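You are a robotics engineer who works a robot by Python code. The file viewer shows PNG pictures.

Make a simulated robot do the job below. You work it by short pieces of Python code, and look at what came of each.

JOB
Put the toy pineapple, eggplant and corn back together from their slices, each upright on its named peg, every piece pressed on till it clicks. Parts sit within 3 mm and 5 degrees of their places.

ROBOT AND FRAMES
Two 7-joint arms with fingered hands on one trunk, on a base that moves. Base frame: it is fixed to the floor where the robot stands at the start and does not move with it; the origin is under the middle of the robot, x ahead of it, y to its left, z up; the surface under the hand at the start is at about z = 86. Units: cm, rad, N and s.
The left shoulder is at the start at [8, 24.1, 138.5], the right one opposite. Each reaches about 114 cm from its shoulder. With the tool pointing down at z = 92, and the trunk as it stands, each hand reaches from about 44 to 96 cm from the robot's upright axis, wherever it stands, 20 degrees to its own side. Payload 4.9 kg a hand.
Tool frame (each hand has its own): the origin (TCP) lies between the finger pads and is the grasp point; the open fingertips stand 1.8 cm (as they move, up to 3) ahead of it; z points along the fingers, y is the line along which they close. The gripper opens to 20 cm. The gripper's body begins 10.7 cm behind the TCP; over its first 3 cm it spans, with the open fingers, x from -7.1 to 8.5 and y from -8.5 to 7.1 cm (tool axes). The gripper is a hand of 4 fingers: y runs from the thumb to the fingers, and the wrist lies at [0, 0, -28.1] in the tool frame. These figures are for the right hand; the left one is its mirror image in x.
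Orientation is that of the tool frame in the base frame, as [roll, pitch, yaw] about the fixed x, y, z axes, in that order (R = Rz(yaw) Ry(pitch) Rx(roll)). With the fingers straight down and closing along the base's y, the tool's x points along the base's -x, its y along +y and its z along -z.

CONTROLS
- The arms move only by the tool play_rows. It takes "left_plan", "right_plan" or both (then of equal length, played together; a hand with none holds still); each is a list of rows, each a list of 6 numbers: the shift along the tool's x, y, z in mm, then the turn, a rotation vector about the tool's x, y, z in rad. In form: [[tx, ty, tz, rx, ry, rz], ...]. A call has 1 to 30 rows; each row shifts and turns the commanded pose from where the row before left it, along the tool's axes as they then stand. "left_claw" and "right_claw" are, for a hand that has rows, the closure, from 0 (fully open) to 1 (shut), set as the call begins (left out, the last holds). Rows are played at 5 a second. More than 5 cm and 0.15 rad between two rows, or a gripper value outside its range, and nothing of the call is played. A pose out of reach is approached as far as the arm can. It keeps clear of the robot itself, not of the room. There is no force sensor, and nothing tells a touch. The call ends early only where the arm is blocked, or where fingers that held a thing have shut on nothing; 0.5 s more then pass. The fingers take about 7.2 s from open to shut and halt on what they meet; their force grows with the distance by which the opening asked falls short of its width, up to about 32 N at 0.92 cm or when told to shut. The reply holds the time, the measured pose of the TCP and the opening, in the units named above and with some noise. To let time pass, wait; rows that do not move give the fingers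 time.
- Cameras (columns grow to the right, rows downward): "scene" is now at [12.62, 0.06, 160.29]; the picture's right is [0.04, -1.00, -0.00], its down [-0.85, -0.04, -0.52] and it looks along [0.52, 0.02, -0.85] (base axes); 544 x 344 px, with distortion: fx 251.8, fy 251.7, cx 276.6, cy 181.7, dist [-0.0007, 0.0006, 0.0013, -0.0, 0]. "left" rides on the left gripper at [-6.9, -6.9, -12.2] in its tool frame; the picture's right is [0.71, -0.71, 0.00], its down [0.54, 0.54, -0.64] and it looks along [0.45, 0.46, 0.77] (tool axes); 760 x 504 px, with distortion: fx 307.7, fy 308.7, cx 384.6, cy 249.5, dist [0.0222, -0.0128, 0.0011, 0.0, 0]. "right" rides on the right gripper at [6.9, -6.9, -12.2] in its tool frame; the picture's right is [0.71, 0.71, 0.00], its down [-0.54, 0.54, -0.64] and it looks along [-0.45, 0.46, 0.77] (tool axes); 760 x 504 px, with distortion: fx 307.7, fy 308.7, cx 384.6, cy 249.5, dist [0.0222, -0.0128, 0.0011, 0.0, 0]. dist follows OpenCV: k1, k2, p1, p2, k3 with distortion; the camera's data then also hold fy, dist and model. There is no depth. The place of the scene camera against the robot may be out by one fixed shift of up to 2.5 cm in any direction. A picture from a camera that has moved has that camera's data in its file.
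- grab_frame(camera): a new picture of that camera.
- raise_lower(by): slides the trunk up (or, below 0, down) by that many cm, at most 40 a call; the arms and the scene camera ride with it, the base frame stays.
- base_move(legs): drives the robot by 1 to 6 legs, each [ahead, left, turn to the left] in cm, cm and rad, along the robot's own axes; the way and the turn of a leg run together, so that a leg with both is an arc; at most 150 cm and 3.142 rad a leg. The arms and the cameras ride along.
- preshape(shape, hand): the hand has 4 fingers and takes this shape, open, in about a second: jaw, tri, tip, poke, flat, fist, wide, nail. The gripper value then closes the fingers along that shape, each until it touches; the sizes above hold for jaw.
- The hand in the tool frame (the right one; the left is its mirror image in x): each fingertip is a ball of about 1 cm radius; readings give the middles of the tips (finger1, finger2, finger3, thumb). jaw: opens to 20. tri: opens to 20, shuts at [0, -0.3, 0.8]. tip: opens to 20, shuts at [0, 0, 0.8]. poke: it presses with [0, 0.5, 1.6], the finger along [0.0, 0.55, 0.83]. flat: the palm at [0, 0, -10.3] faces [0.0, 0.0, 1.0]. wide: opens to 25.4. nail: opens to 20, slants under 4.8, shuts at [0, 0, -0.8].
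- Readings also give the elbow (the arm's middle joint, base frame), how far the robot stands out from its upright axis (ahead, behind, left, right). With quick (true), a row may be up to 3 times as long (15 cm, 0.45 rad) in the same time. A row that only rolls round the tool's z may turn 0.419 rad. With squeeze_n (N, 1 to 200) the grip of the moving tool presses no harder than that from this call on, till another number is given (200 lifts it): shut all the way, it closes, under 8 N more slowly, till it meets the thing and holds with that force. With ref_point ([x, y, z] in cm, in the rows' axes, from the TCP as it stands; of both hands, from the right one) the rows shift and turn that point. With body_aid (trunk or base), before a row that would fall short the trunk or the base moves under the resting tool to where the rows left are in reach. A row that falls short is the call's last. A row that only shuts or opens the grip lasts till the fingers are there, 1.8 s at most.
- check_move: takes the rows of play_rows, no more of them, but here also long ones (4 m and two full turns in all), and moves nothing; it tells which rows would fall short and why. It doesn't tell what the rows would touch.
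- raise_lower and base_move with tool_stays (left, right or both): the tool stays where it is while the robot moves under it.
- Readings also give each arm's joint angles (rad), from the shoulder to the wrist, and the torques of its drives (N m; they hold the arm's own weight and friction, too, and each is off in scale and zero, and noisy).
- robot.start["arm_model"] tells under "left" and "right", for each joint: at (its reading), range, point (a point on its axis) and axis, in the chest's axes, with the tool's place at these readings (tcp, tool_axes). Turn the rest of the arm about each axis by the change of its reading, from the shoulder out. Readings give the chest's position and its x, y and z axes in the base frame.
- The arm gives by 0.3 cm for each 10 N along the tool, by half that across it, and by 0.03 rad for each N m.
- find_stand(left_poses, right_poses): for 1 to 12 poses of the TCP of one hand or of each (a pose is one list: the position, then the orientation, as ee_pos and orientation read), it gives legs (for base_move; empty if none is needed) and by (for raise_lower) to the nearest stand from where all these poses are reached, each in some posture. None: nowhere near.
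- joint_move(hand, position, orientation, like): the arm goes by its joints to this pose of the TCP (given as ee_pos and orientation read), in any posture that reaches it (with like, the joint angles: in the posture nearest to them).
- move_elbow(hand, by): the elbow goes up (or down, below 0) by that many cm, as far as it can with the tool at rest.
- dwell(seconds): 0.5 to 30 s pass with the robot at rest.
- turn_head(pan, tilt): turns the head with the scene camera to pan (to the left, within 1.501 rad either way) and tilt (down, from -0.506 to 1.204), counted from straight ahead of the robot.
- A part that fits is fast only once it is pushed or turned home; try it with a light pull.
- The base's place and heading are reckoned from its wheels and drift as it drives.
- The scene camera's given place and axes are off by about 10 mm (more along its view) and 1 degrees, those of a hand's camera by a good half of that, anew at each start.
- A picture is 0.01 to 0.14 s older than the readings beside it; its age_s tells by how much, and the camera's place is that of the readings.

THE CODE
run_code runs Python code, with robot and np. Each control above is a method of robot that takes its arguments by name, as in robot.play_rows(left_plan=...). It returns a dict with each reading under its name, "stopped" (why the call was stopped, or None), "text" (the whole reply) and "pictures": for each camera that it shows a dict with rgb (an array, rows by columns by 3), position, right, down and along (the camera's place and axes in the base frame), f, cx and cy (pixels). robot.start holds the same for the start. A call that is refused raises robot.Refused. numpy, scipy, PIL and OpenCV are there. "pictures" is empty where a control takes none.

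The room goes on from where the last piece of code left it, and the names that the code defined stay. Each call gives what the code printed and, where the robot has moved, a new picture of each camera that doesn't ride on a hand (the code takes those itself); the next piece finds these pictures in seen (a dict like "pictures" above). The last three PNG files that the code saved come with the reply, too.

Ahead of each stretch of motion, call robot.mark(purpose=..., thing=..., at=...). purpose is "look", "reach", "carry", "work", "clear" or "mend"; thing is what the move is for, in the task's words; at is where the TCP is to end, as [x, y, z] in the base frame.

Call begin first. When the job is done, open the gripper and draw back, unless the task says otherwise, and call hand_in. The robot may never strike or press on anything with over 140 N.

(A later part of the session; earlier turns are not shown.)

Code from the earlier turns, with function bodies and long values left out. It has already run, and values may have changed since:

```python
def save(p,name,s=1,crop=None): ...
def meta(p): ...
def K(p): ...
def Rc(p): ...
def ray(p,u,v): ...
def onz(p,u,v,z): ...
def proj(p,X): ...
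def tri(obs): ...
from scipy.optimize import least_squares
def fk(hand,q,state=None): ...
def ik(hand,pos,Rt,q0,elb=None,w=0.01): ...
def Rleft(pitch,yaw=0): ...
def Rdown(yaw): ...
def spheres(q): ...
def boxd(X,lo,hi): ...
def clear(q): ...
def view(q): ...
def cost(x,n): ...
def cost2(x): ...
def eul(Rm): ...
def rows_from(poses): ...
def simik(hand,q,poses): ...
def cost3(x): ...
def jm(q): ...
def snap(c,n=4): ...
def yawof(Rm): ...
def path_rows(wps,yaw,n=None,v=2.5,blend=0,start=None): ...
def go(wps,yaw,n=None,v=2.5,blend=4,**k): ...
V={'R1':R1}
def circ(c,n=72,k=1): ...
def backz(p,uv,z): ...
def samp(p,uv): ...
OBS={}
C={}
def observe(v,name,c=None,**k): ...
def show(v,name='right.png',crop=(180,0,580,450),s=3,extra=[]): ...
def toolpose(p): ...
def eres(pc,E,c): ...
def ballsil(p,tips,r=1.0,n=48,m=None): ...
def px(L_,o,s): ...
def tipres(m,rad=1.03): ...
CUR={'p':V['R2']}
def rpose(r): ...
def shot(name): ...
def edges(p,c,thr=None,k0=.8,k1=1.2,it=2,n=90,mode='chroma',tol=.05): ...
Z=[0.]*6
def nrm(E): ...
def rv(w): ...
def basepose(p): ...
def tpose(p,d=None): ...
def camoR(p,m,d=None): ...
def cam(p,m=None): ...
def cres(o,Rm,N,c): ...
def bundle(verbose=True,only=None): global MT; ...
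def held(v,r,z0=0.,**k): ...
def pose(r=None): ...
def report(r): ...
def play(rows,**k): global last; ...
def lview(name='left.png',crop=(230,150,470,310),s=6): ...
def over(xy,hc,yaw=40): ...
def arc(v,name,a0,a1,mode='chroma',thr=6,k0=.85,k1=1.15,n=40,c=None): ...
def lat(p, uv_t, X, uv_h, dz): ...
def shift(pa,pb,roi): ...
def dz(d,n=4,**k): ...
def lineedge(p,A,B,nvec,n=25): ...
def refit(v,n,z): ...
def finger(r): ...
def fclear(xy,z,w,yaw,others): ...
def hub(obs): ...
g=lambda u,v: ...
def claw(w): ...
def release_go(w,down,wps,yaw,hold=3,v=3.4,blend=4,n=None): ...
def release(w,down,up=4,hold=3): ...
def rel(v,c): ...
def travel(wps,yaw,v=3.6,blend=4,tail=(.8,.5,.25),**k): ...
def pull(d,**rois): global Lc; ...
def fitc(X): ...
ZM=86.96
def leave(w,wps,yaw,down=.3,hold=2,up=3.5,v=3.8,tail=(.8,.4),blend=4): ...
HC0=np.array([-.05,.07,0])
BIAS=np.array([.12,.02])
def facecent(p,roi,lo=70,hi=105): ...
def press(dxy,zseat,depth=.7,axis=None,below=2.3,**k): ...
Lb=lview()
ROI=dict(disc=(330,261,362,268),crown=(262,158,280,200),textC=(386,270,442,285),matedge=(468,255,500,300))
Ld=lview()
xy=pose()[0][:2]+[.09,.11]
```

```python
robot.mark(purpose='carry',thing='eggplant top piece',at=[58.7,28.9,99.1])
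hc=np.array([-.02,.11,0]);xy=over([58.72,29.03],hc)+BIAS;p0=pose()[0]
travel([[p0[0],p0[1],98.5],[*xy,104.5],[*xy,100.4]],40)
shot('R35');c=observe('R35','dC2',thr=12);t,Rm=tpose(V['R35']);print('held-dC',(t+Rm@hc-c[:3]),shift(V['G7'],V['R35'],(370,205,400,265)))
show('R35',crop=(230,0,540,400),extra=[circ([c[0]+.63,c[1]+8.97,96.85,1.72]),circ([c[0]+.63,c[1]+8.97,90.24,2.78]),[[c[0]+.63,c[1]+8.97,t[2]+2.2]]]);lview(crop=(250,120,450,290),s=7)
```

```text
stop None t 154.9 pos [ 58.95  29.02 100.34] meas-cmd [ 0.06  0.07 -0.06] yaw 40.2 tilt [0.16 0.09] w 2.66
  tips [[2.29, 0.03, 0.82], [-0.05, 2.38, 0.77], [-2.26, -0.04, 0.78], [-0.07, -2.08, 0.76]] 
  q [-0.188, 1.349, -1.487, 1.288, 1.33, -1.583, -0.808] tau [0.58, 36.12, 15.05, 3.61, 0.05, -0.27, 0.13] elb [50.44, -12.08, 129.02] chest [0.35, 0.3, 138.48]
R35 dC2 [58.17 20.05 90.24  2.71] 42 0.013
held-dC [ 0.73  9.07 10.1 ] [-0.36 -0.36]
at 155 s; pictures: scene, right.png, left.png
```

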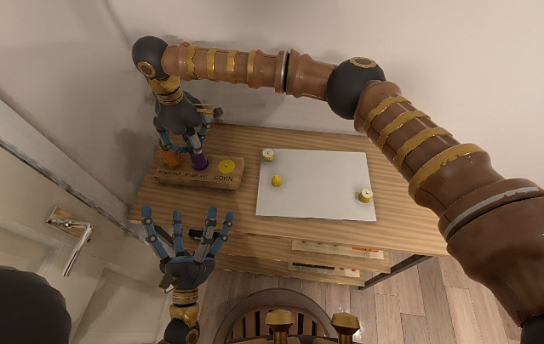

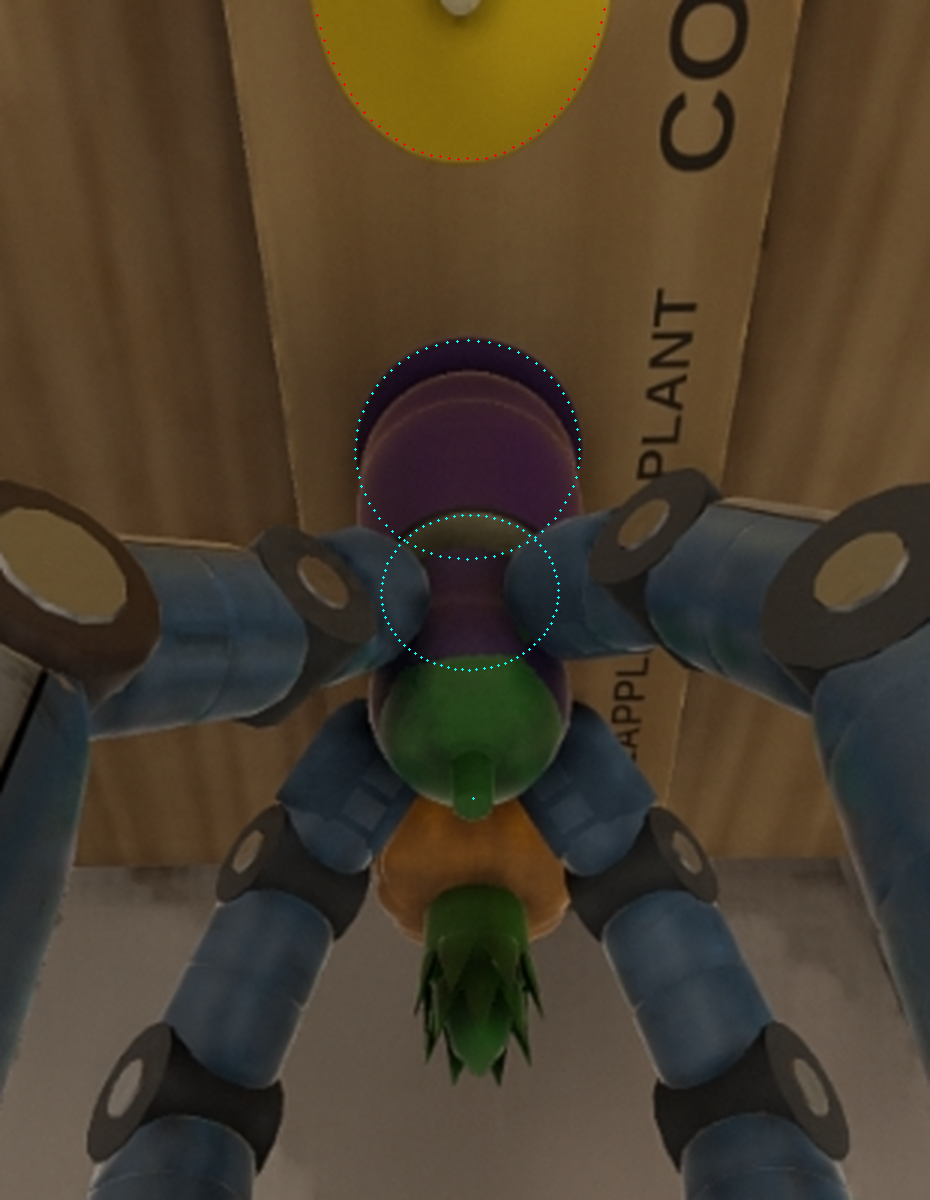

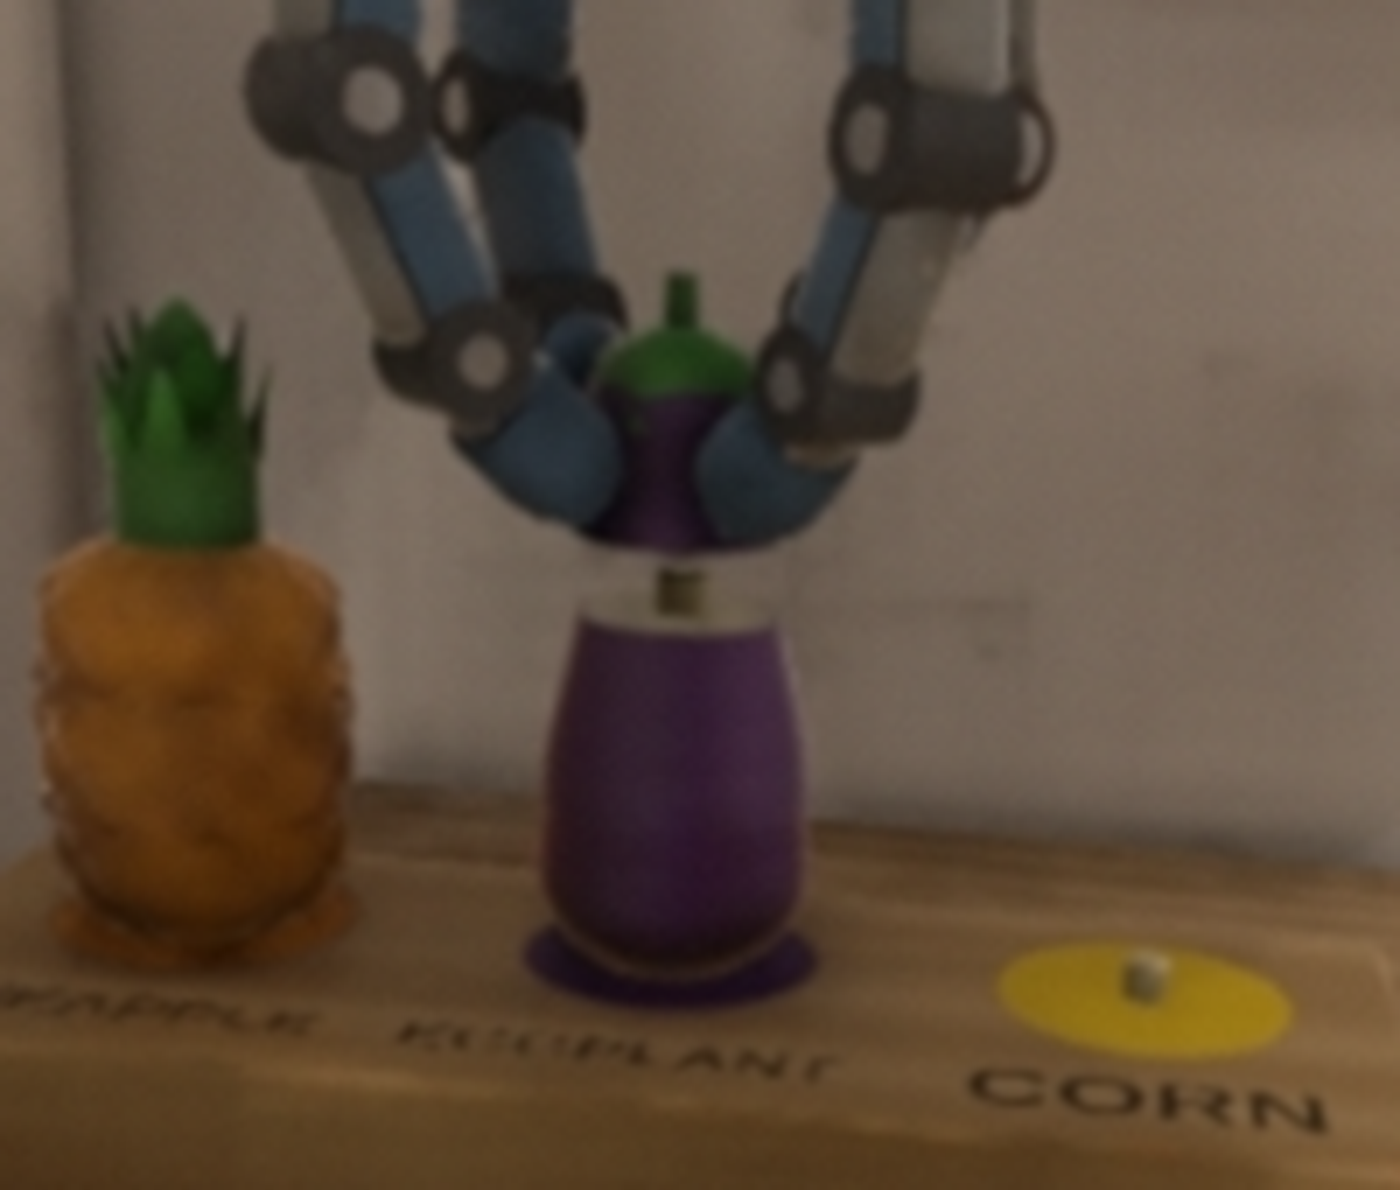

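```python
La=CUR['l']
robot.mark(purpose='work',thing='press eggplant top piece on',at=[58.8,28.9,99.1])
press([-.05,-.1],99.1,depth=.8)
shot('R36');c=observe('R36','dC2',thr=12);t,Rm=tpose(V['R36']);print('held-dC',(t+Rm@hc-c[:3]),shift(V['R35'],V['R36'],(370,205,400,265)))
show('R36',crop=(230,0,540,400));Lb=lview(crop=(250,120,450,290),s=7)
print({n:shift(La,Lb,roi).round(2).tolist() for n,roi in dict(low=(336,254,352,262),**ROI).items()})
```

```text
stop None t 157.2 pos [58.83 28.93 98.91] meas-cmd [-0.01  0.08  0.61] yaw 40.2 tilt [0.24 0.23] w 2.7
  tips [[2.29, 0.03, 0.82], [-0.05, 2.38, 0.77], [-2.26, -0.04, 0.78], [0.01, -2.25, 0.82]] 
  q [-0.185, 1.337, -1.508, 1.283, 1.323, -1.557, -0.808] tau [-0.76, 26.2, 9.14, 1.89, 0.37, -0.08, 0.14] elb [50.01, -11.96, 128.76] chest [0.12, 0.18, 138.65]
R36 dC2 [58.16 20.09 90.24  2.72] 44 0.012
held-dC [0.62 8.94 8.67] [0.1  0.52]
{'low': [0.23, 0.01], 'disc': [-0.25, -0.01], 'crown': [0.05, 0.18], 'textC': [-0.15, -0.0], 'matedge': [-0.11, -0.0]}
at 157 s; pictures: scene, right.png, left.png
```

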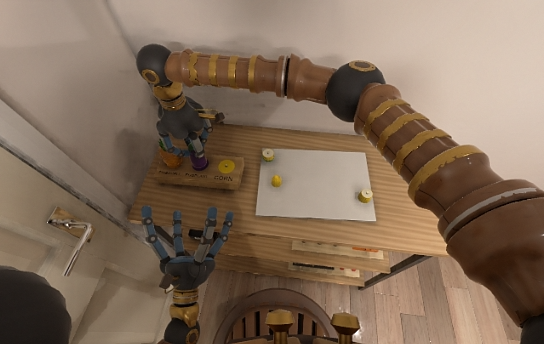

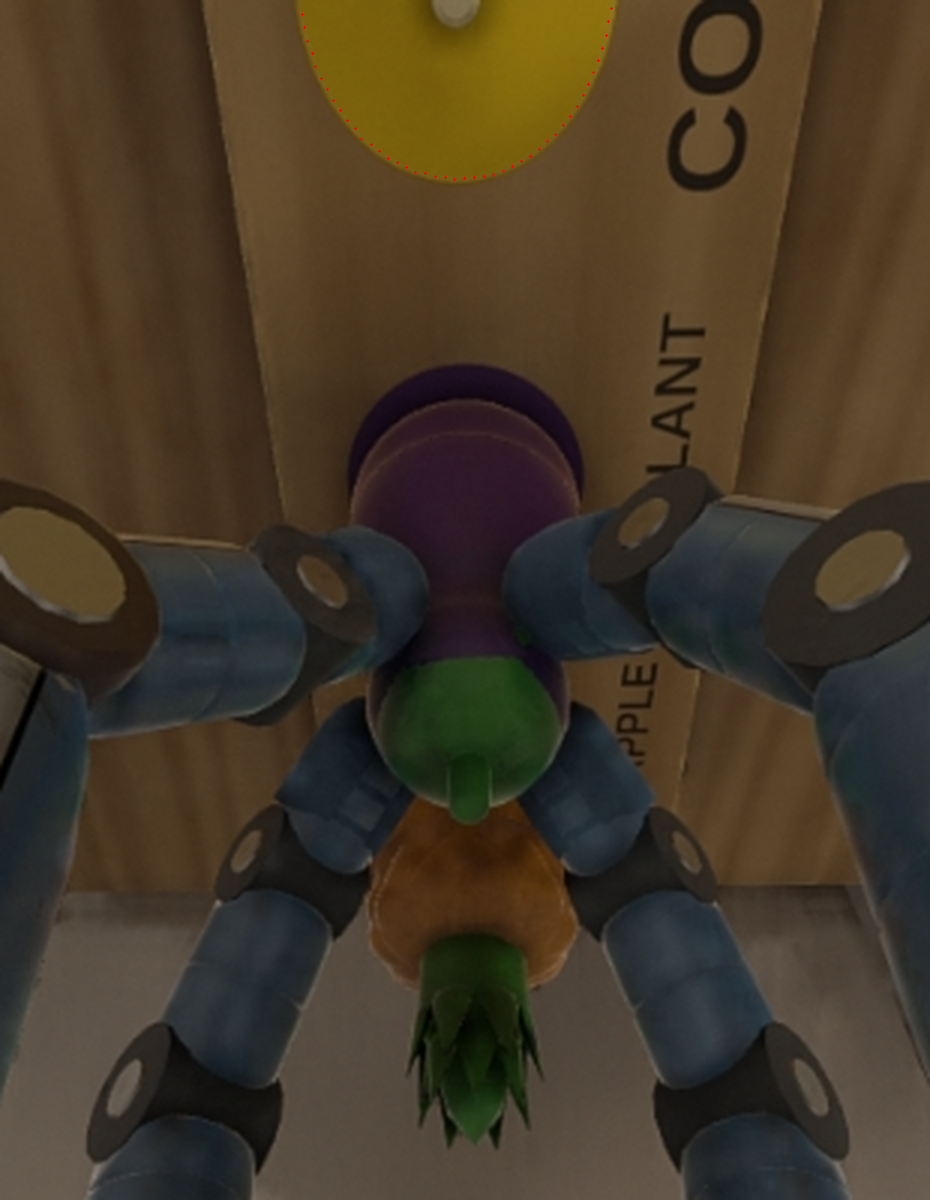

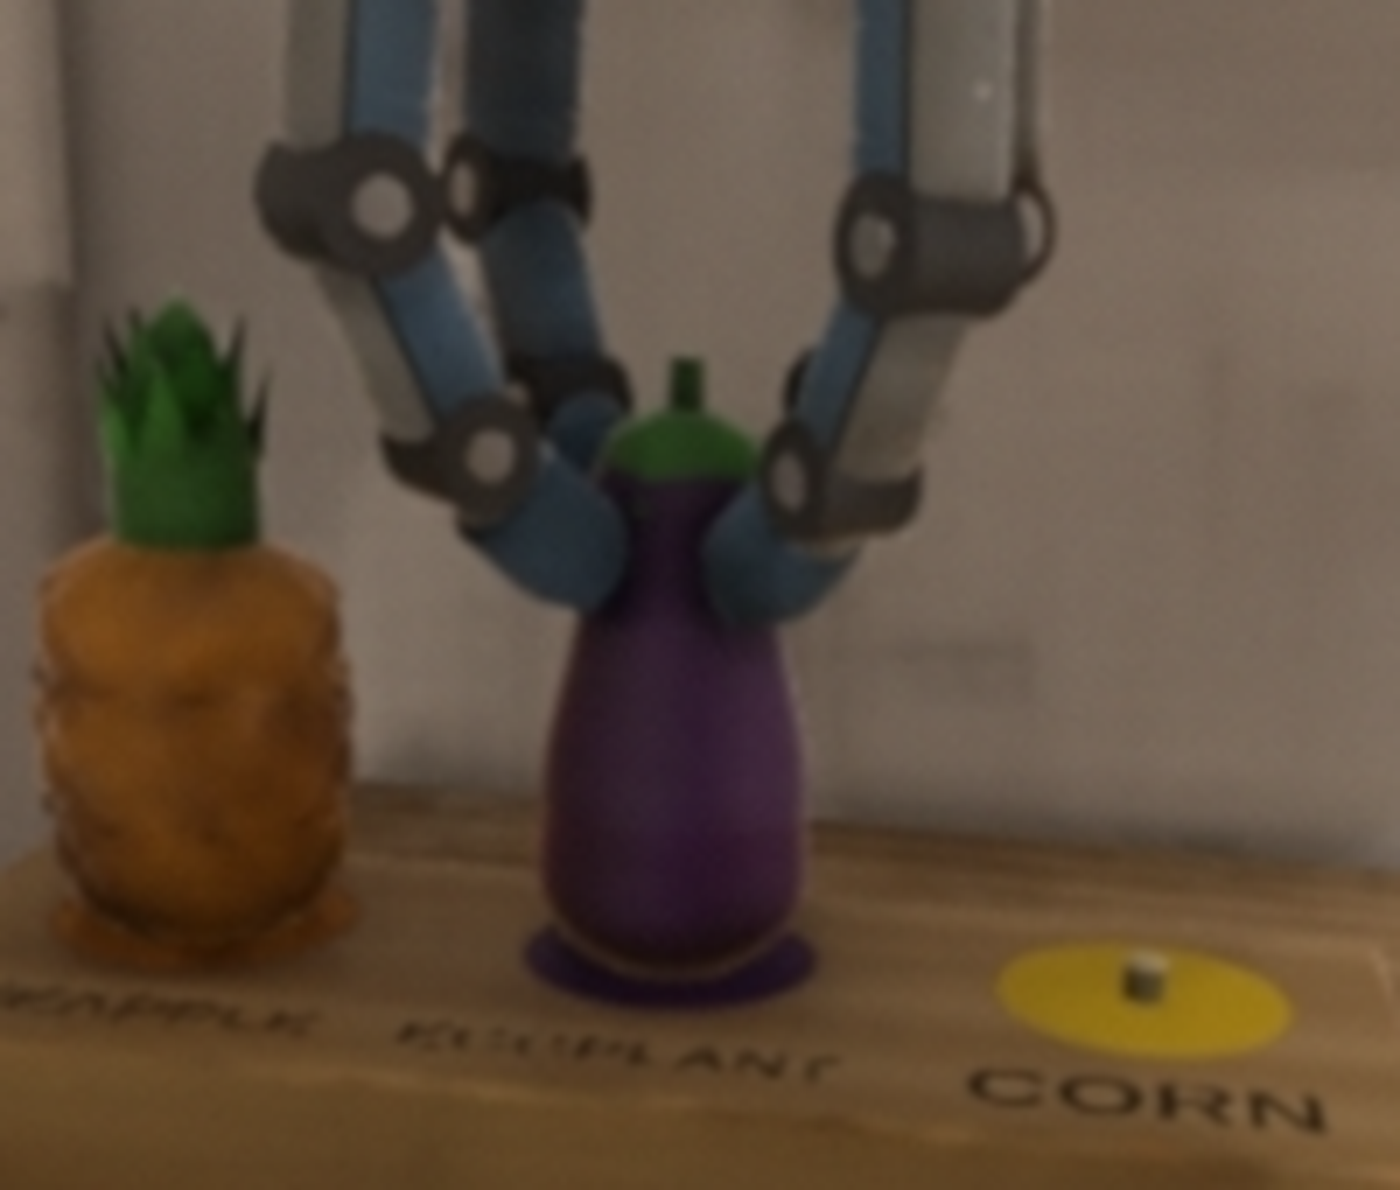

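```python
robot.mark(purpose='work',thing='light pull on eggplant top piece',at=[58.8,28.9,99.3])
pull(1.0,piece=(334,168,358,192),low=(336,254,352,262),hand=(290,140,312,160))
```

```text
stop None t 158.3 pos [58.67 28.86 99.09] meas-cmd [-0.18  0.01 -0.21] yaw 40.1 tilt [ 0.09 -0.06] w 2.68
  tips [[2.29, 0.03, 0.82], [-0.05, 2.38, 0.77], [-2.26, -0.04, 0.78], [0.01, -2.25, 0.82]] 
  q [-0.185, 1.339, -1.506, 1.288, 1.325, -1.564, -0.805] tau [0.41, 38.98, 16.9, 3.72, 0.22, -0.32, 0.19] elb [50.01, -11.96, 128.76] chest [0.35, 0.37, 138.52]
{'piece': [0.23, -0.39], 'low': [0.3, -0.03], 'hand': [-0.24, -1.12], 'disc': [0.18, -0.02], 'crown': [-0.05, -0.4], 'textC': [0.44, 0.12], 'matedge': [0.32, -0.05]}
at 158 s; pictures: scene, left.png
```

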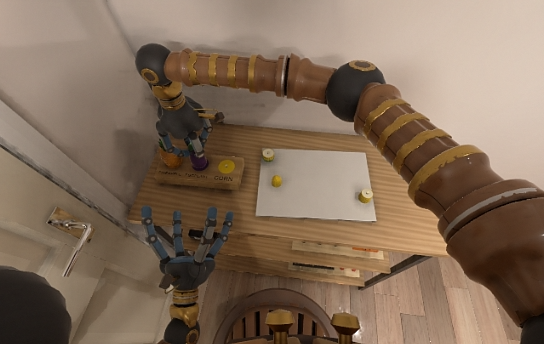

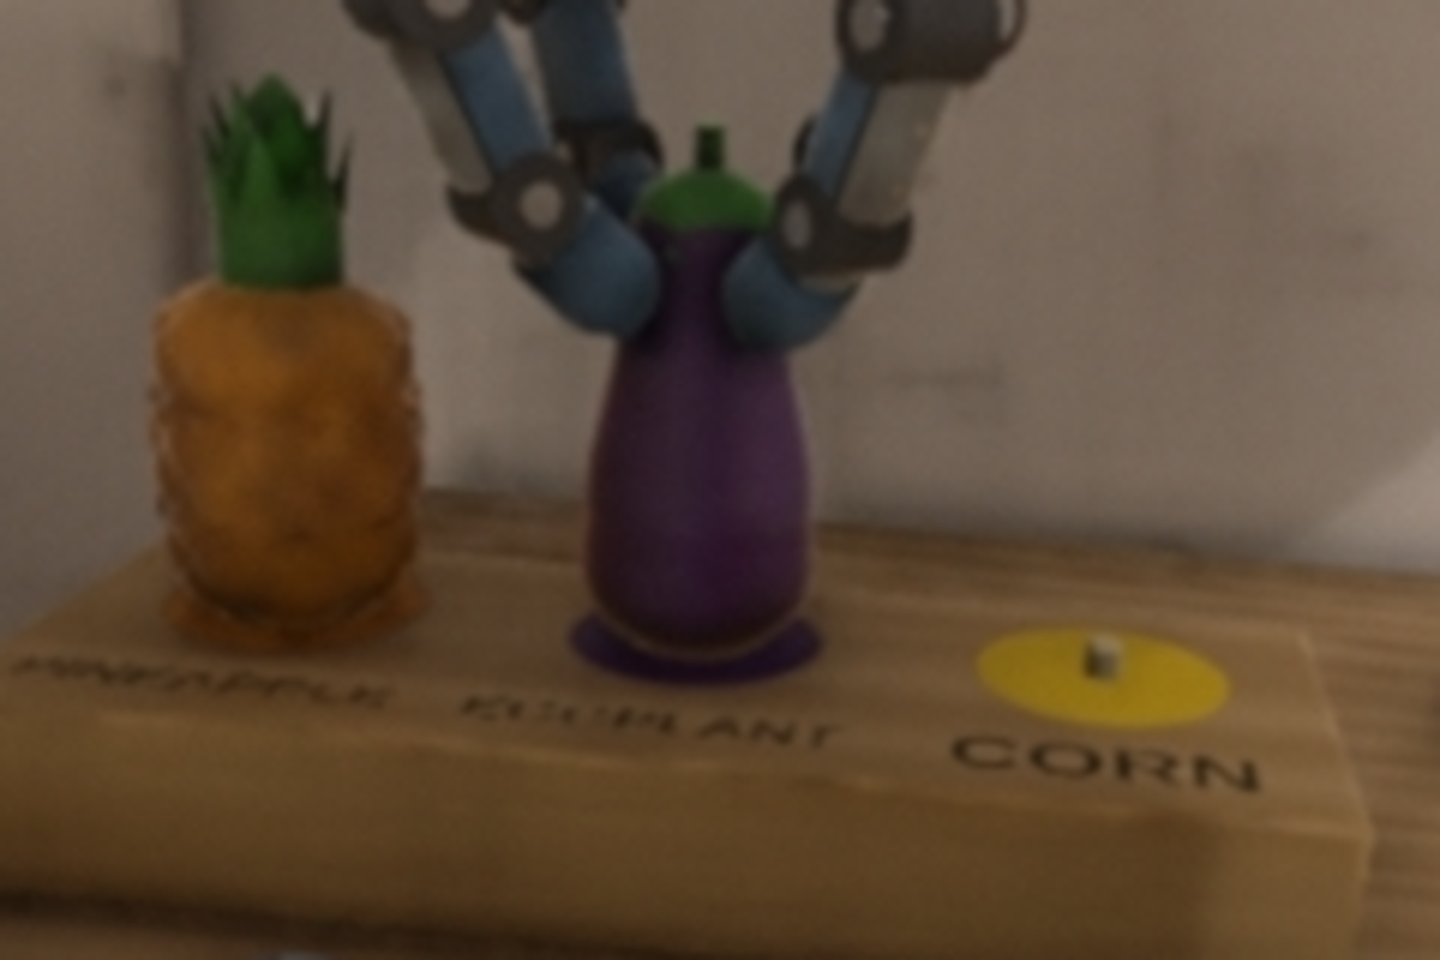

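```python
for v in ['R20','R11']: observe(v,'cornbot',k0=.7,k1=1.3)
for k in [k for k in OBS if k[1] in('dE2','dC2','pinebot2','eggbot2')]: OBS.pop(k)
bundle(only=['cornbot','cornmid','dC','eggbot','eggmid','pinemid'])
LEtop=Lb
robot.mark(purpose='clear',thing='eggplant top piece',at=[58.8,28.9,98.9])
dz(-.45,2)
xy=over(C['cornbot'],HC0,40)+BIAS
robot.mark(purpose='reach',thing='corn bottom slice',at=[*xy.round(1).tolist(),89.7])
leave(5.6,[[59.2,24,105.5],[*xy,99.5],[*xy,94]],40,down=0,hold=3,up=4.5,v=3.2)
shot('R37');Ld=lview();c=observe('R37','cornbot');print(rel('R37',c))
print({n:shift(Lb,Ld,roi).round(2).tolist() for n,roi in dict(piece=(340,168,356,192),low=(336,254,352,262),**ROI).items()})
show('R37',crop=(180,0,760,400),s=2)
```

```text
R20 cornbot [64.5   6.62 90.05  1.82] 90 0.02
R11 cornbot [64.29  6.67 90.05  1.82] 56 0.024
  res ('R1', 'cornbot') 0.61
  res ('R4', 'dC') 0.38
mount [-0.02  0.25  0.32] [-0.15  0.27  0.4 ] sd [0.03 0.04 0.06] [0.07 0.07 0.07] tip rms 0.056
view corr {'R34': [0.1, -0.04, 0.01]}
cornbot [64.37  6.3  90.24  1.84] [0.04 0.09 0.09] 3
cornmid [ 49.83 -25.97  90.23   1.66] [0.04 0.05 0.15] 4
dC [58.12 19.94 90.27  2.76] [0.04 0.05 0.08] 2
eggbot [ 54.65 -19.04  90.23   2.33] [0.03 0.03 0.07] 7
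eggmid [57.82 -5.73 90.42  1.72] [0.03 0.04 0.07] 9
pinemid [ 62.6  -16.49  89.42   2.6 ] [0.03 0.04 0.08] 3
stop None t 158.9 pos [58.72 28.85 99.15] meas-cmd [-0.13 -0.01  0.3 ] yaw 40.1 tilt [0.12 0.16] w 2.7
  tips [[2.29, 0.03, 0.82], [-0.05, 2.38, 0.77], [-2.26, -0.04, 0.78], [0.01, -2.25, 0.82]] 
  q [-0.185, 1.335, -1.504, 1.288, 1.323, -1.562, -0.806] tau [1.02, 34.53, 13.65, 1.95, 0.0, -0.54, 0.17] elb [50.01, -11.96, 128.76] chest [0.29, 0.26, 138.63]
stop None t 164.6 pos [64.5   6.12 94.22] meas-cmd [-0.01 -0.11  0.22] yaw 40.1 tilt [0.12 0.05] w 5.74
  tips [[3.78, 0.07, 0.78], [0.01, 3.77, 0.84], [-3.82, -0.05, 0.84], [0.06, -3.87, 0.83]] 
  q [0.304, 1.269, -1.618, 1.609, 1.262, -1.534, -0.955] tau [1.38, 30.22, 15.2, 3.63, 0.01, -0.08, 0.11] elb [49.9, -32.89, 124.78] chest [0.38, 0.08, 138.43]
R37 cornbot [64.43  6.18 90.24  1.84] 90 0.006
[-0.07  0.06 -3.98]
{'piece': [0.0, 0.0], 'low': [0.1, 0.05], 'disc': [0.21, 0.23], 'crown': [-0.23, -0.06], 'textC': [0.1, 0.16], 'matedge': [-0.12, -0.05]}
at 165 s; pictures: scene, left.png, right.png
```

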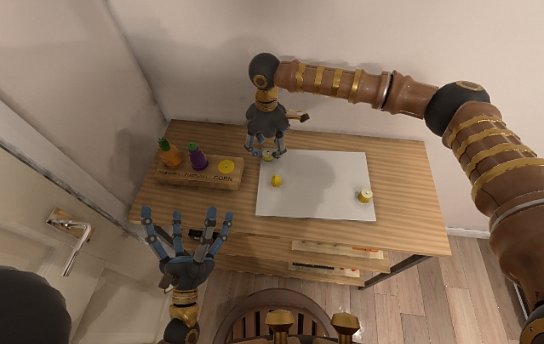

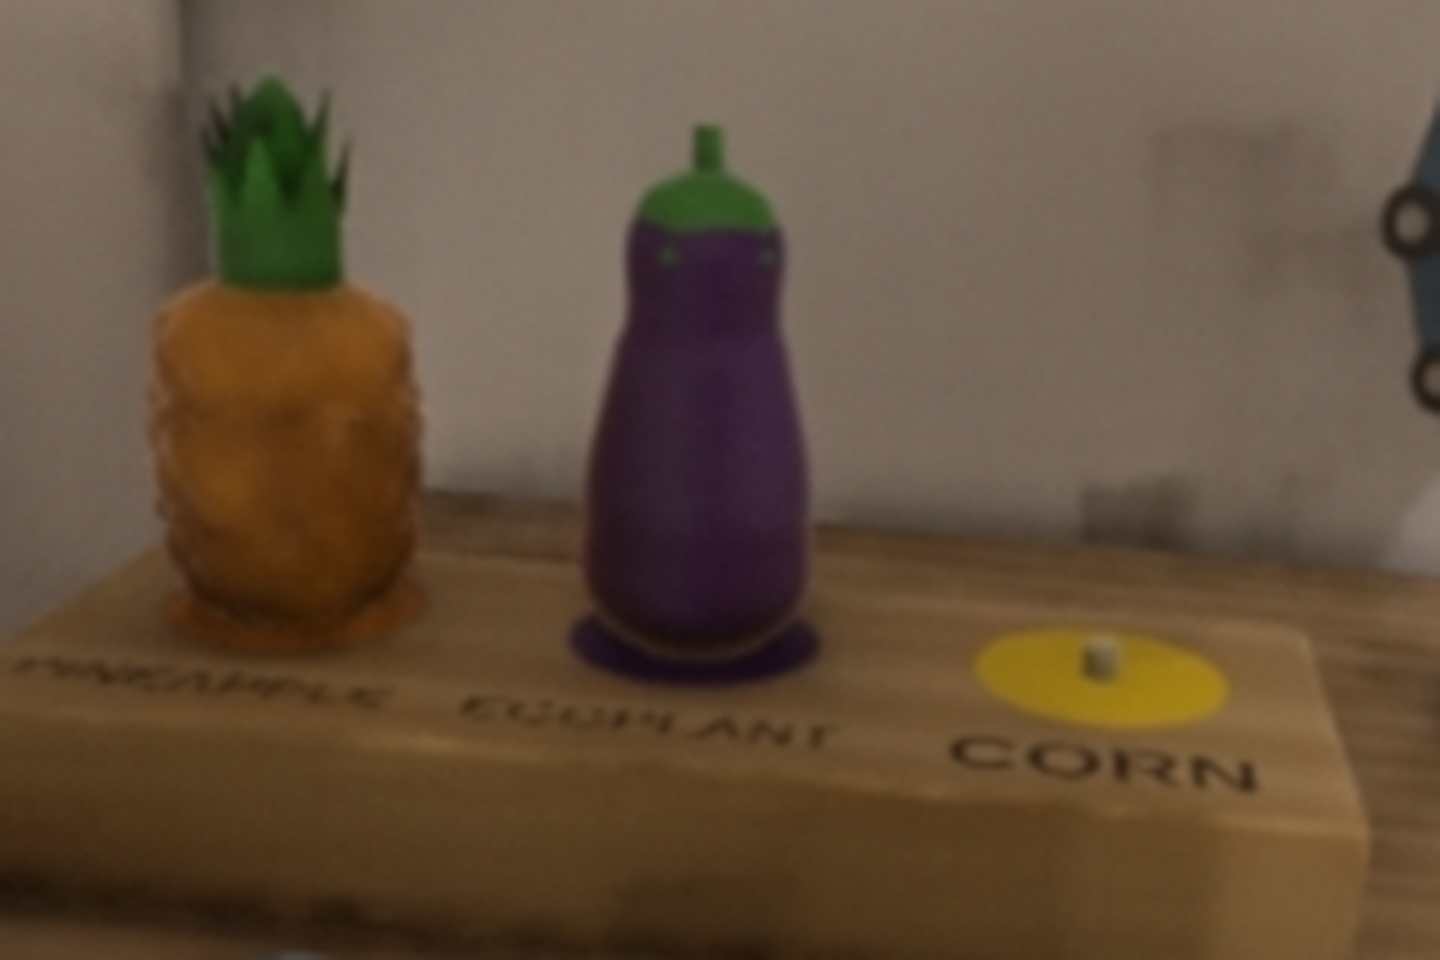

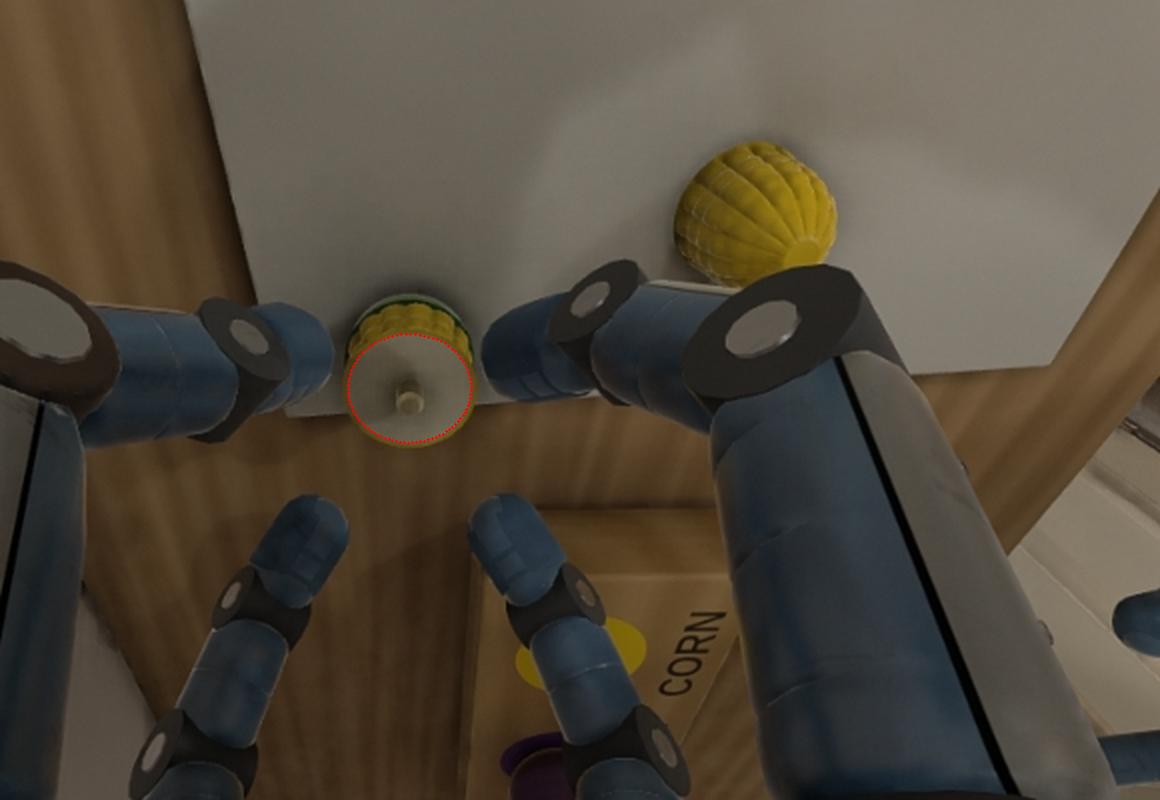

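```python
xy=pose()[0][:2]+[-.04,-.02]
go([[*xy,92.5],[*xy,89.6]],40,n=6,blend=.5)
shot('R38');c=observe('R38','cornbot');print(rel('R38',c));held('R38',1.84,.5)
assert np.linalg.norm(rel('R38',c)[:2])<.4
play([Z]*4,right_claw=1.0,squeeze_n=20)
shot('G8');hc,ax=held('G8',1.84,.55);show('G8','a.png',crop=(200,0,650,400))
assert np.degrees(np.linalg.norm(ax[:2]))<2
robot.mark(purpose='carry',thing='corn bottom slice',at=[58.1,20.0,93.0])
xy=over([58.12,20.03],hc)+BIAS*.7;p0=pose()[0]
travel([[p0[0],p0[1],97],[*xy,97.5],[*xy,94.25]],40,v=2.6)
shot('R39');hc,ax=held('R39',1.84,.55)
show('R39',crop=(230,0,540,400),extra=[circ([58.12,20.03,90.26,2.78])]);lview(crop=(290,150,490,310),s=7)
```

```text
stop None t 166.1 pos [64.22  6.26 89.72] meas-cmd [-0.24  0.05  0.12] yaw 40.2 tilt [0.04 0.04] w 5.74
  tips [[3.78, 0.07, 0.78], [0.01, 3.77, 0.84], [-3.82, -0.05, 0.84], [0.06, -3.87, 0.83]] 
  q [0.297, 1.213, -1.653, 1.566, 1.21, -1.491, -0.976] tau [0.34, 31.08, 15.29, 4.49, -0.25, -0.27, 0.23] elb [49.2, -32.44, 122.41] chest [0.38, 0.07, 138.43]
R38 cornbot [64.29  6.34 90.24  1.85] 90 0.005
[0.07 0.08 0.52]
held R38 centre(tool) [-0.08 -0.01 -0.56] axis(tool,deg) [ 0.21 -0.03] | world [64.29  6.31 90.29] [-0.1  -0.12] 90 0.08
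stop None t 168.1 pos [64.25  6.25 89.74] meas-cmd [-0.21  0.04  0.14] yaw 40.1 tilt [0.13 0.09] w 3.55
  tips [[2.65, -0.03, 0.7], [0.01, 2.41, 0.79], [-2.65, -0.03, 0.76], [-0.04, -2.69, 0.87]] 
  q [0.298, 1.213, -1.653, 1.566, 1.21, -1.489, -0.974] tau [0.67, 31.07, 14.56, 4.49, 0.0, -0.2, 0.2] elb [49.2, -32.44, 122.41] chest [0.38, 0.07, 138.43]
held G8 centre(tool) [ 0.04 -0.09 -0.63] axis(tool,deg) [-0.02  0.11] | world [64.28  6.16 90.37] [0.07 0.19] 90 0.08
stop None t 171.6 pos [58.14 20.1  94.43] meas-cmd [-0.03 -0.04  0.18] yaw 40.2 tilt [0.1  0.09] w 3.52
  tips [[2.61, -0.04, 0.7], [0.01, 2.41, 0.79], [-2.64, -0.02, 0.76], [-0.04, -2.69, 0.87]] 
  q [0.023, 1.258, -1.574, 1.511, 1.255, -1.546, -0.778] tau [-0.17, 32.29, 15.74, 4.7, -0.06, -0.1, 0.1] elb [50.59, -20.85, 124.69] chest [0.18, 0.25, 138.54]
held R39 centre(tool) [ 0.01 -0.09 -0.62] axis(tool,deg) [ 0.77 -0.42] | world [58.19 20.03 95.05] [-0.22 -0.73] 90 0.09
at 172 s; pictures: scene, a.png, right.png, left.png
```

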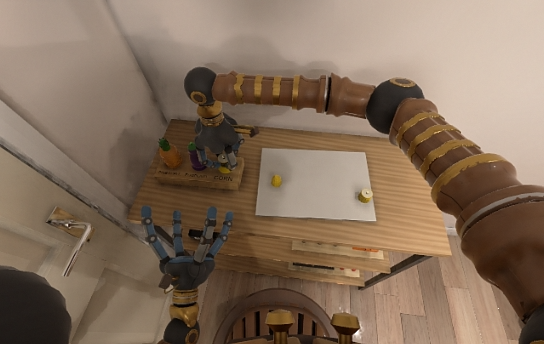

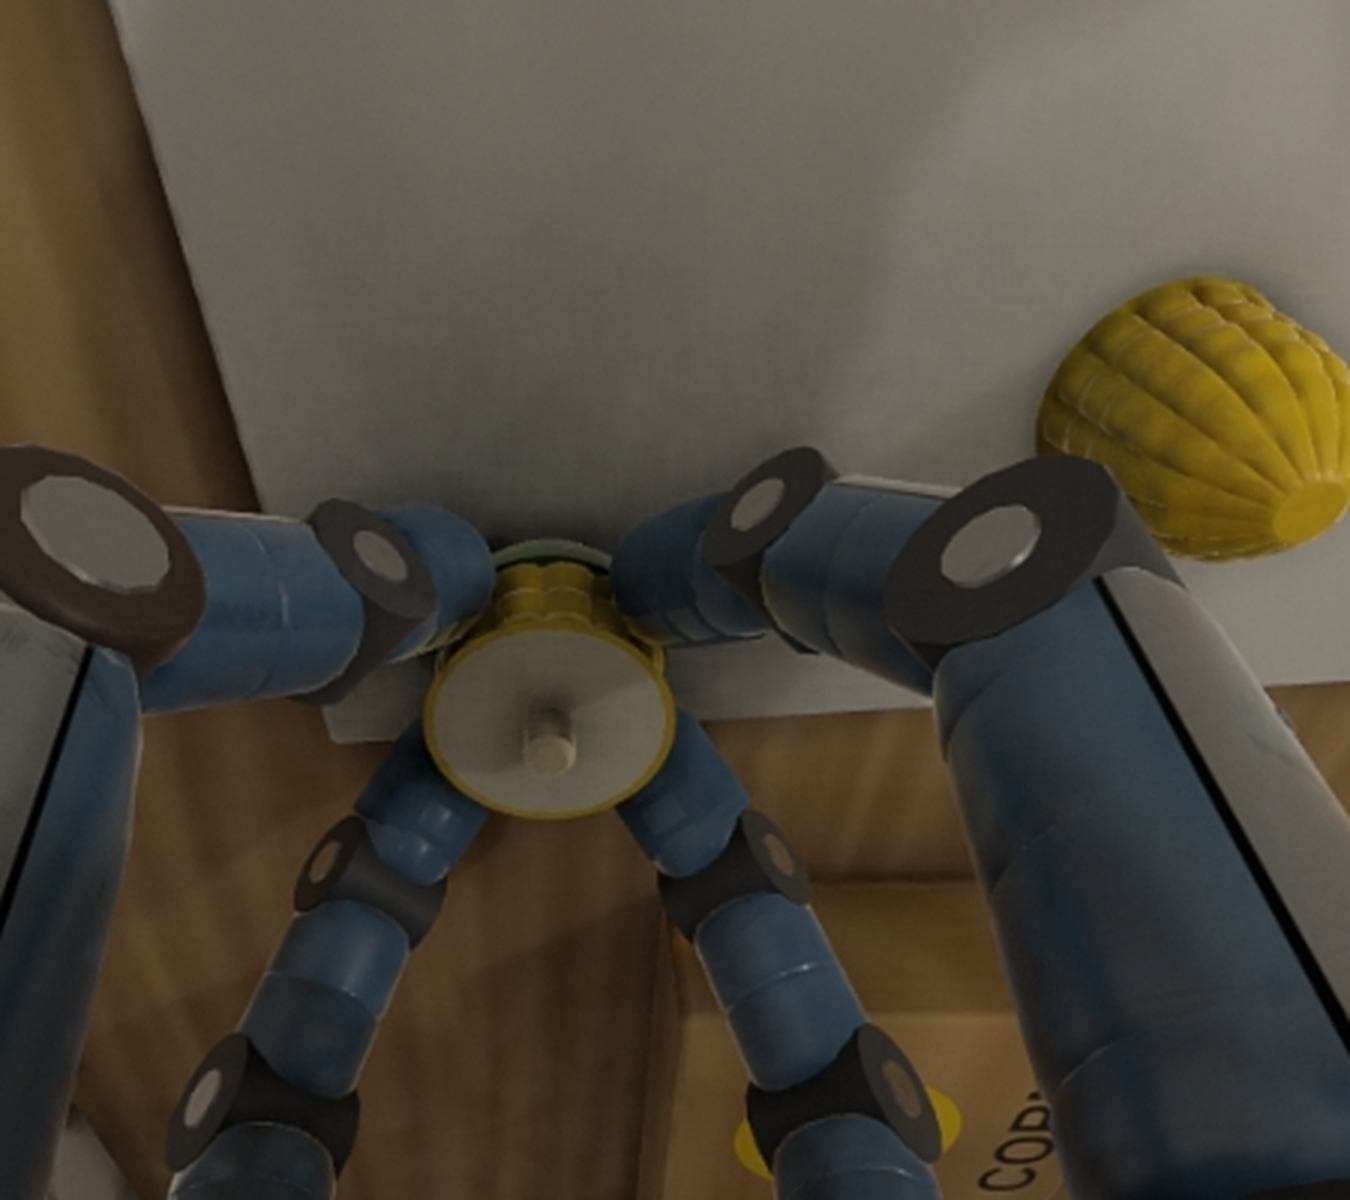

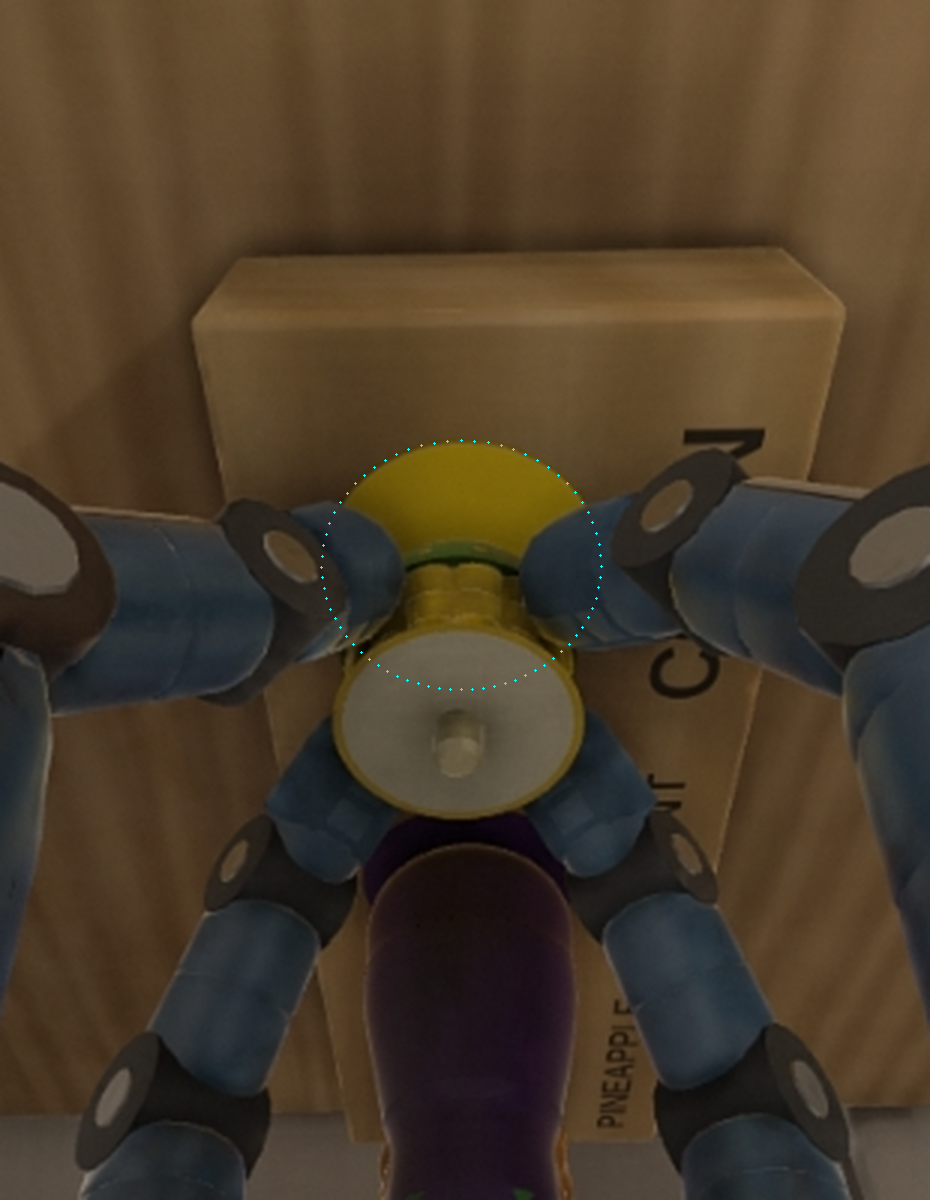

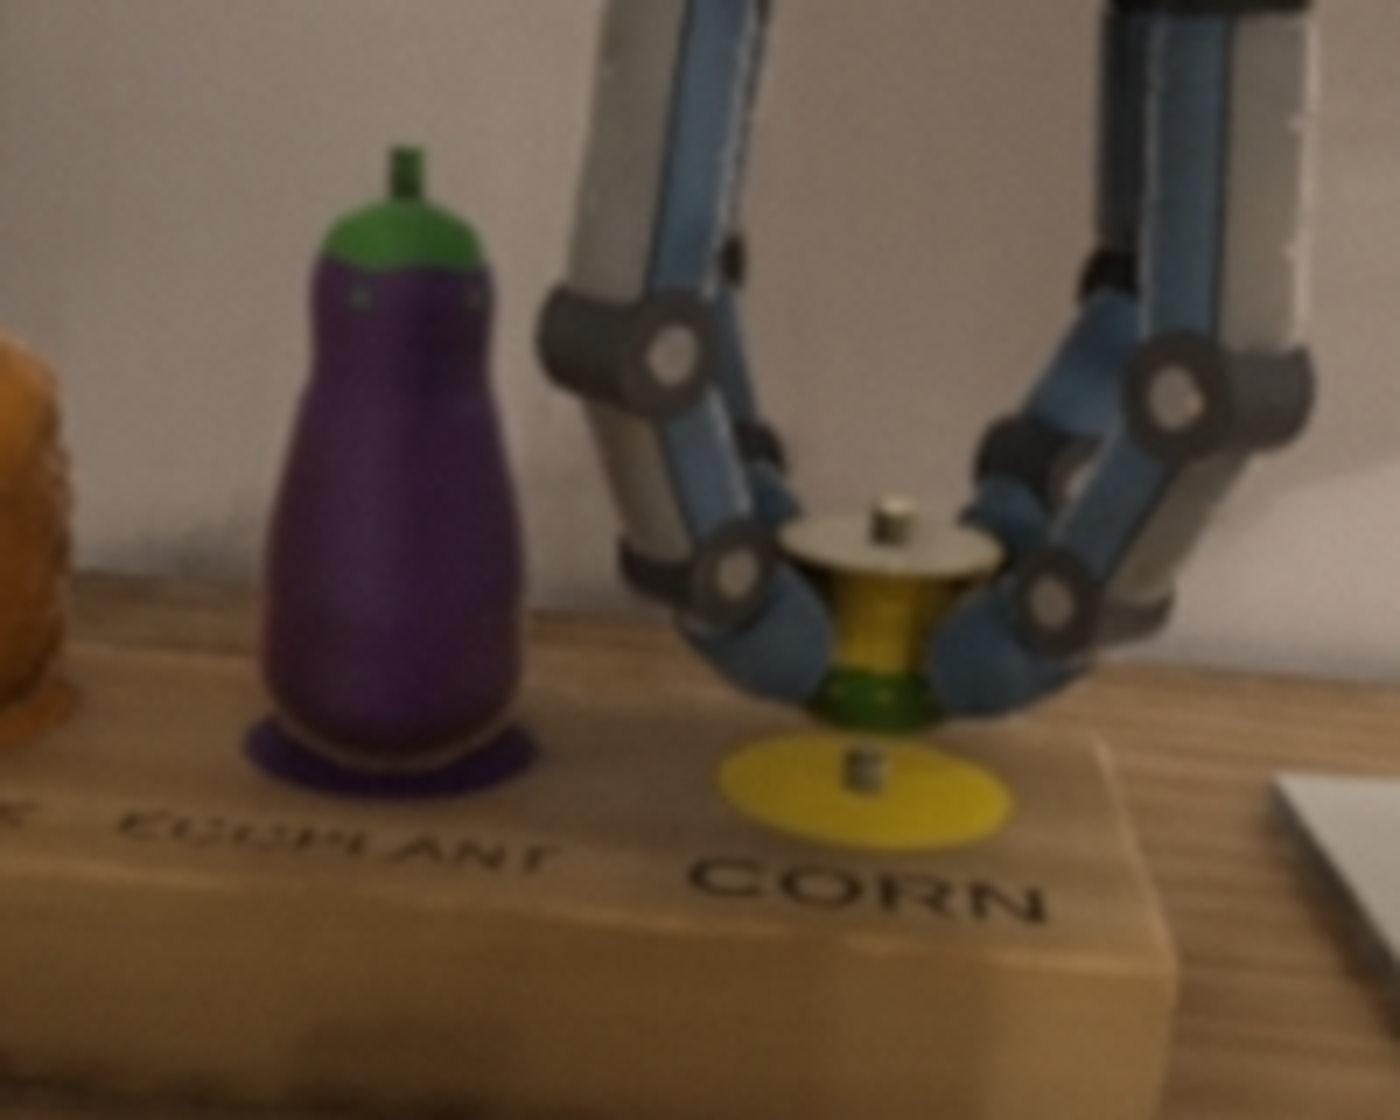

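```python
def arcfit(v,c,a0=-140,a1=-50,**k):
    arc(v,'tmp',a0,a1,c=np.array(c,float),**k);E=OBS.pop((v,'tmp'));X=backz(cam(V[v]),E,c[2])
    s=least_squares(lambda x:np.linalg.norm(X[:,:2]-x,axis=1)-c[3],c[:2]);return s.x,s.fun.std()
print(arcfit('R39',[58.12,20.03,90.27,2.76],thr=10),arcfit('R39',[58.12,20.03,90.27,2.78],mode='raw',thr=15))
t,Rm=tpose(V['R39']);print('bottom',t+Rm@(hc+3.3*ax))
print(lat(CUR['l'],px((865,772),(290,150),7),[58.12,20.03,90.6],px((892,522),(290,150),7),4.7))
```

```text
arc R39 tmp 40 [-0.05 -0.06 -0.05 -0.07 -0.07 -0.1  -0.11 -0.12 -0.12 -0.12]
arc R39 tmp 39 [-0.01 -0.01 -0.02 -0.03 -0.04 -0.04 -0.05 -0.05 -0.05 -0.04]
(array([58.07, 20.13]), np.float64(0.008062248025173344)) (array([58.09, 20.07]), np.float64(0.004053294306100138))
bottom [58.18 19.99 91.75]
(np.float64(-0.037387055223887855), np.float64(4.711653218502457))
at 172 s; pictures: none, as the robot has not moved
```

```python
robot.mark(purpose='work',thing='press corn bottom slice on its peg',at=[58.1,20.1,92.85])
press([-.07,.08],92.82,depth=.8,axis=Rm@ax,below=2.7)
shot('R40');hc,ax=held('R40',1.84,.6)
show('R40',crop=(230,0,540,400));Lb=lview(crop=(290,150,490,310),s=7)
```

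```text
stop None t 173.7 pos [58.06 20.12 92.73] meas-cmd [-0.03 -0.07  0.71] yaw 40.2 tilt [0.18 0.41] w 3.6
  tips [[2.61, -0.04, 0.7], [0.01, 2.41, 0.79], [-2.61, -0.02, 0.7], [-0.05, -2.67, 0.76]] 
  q [0.021, 1.244, -1.593, 1.497, 1.243, -1.517, -0.785] tau [-1.42, 24.18, 10.11, 2.62, -0.09, 0.88, 0.16] elb [50.43, -20.91, 123.87] chest [0.17, 0.16, 138.51]
held R40 centre(tool) [ 0.02 -0.1  -0.71] axis(tool,deg) [ 0.7  -0.28] | world [58.11 20.02 93.44] [-0.17 -0.26] 90 0.09
at 174 s; pictures: scene, right.png, left.png
```

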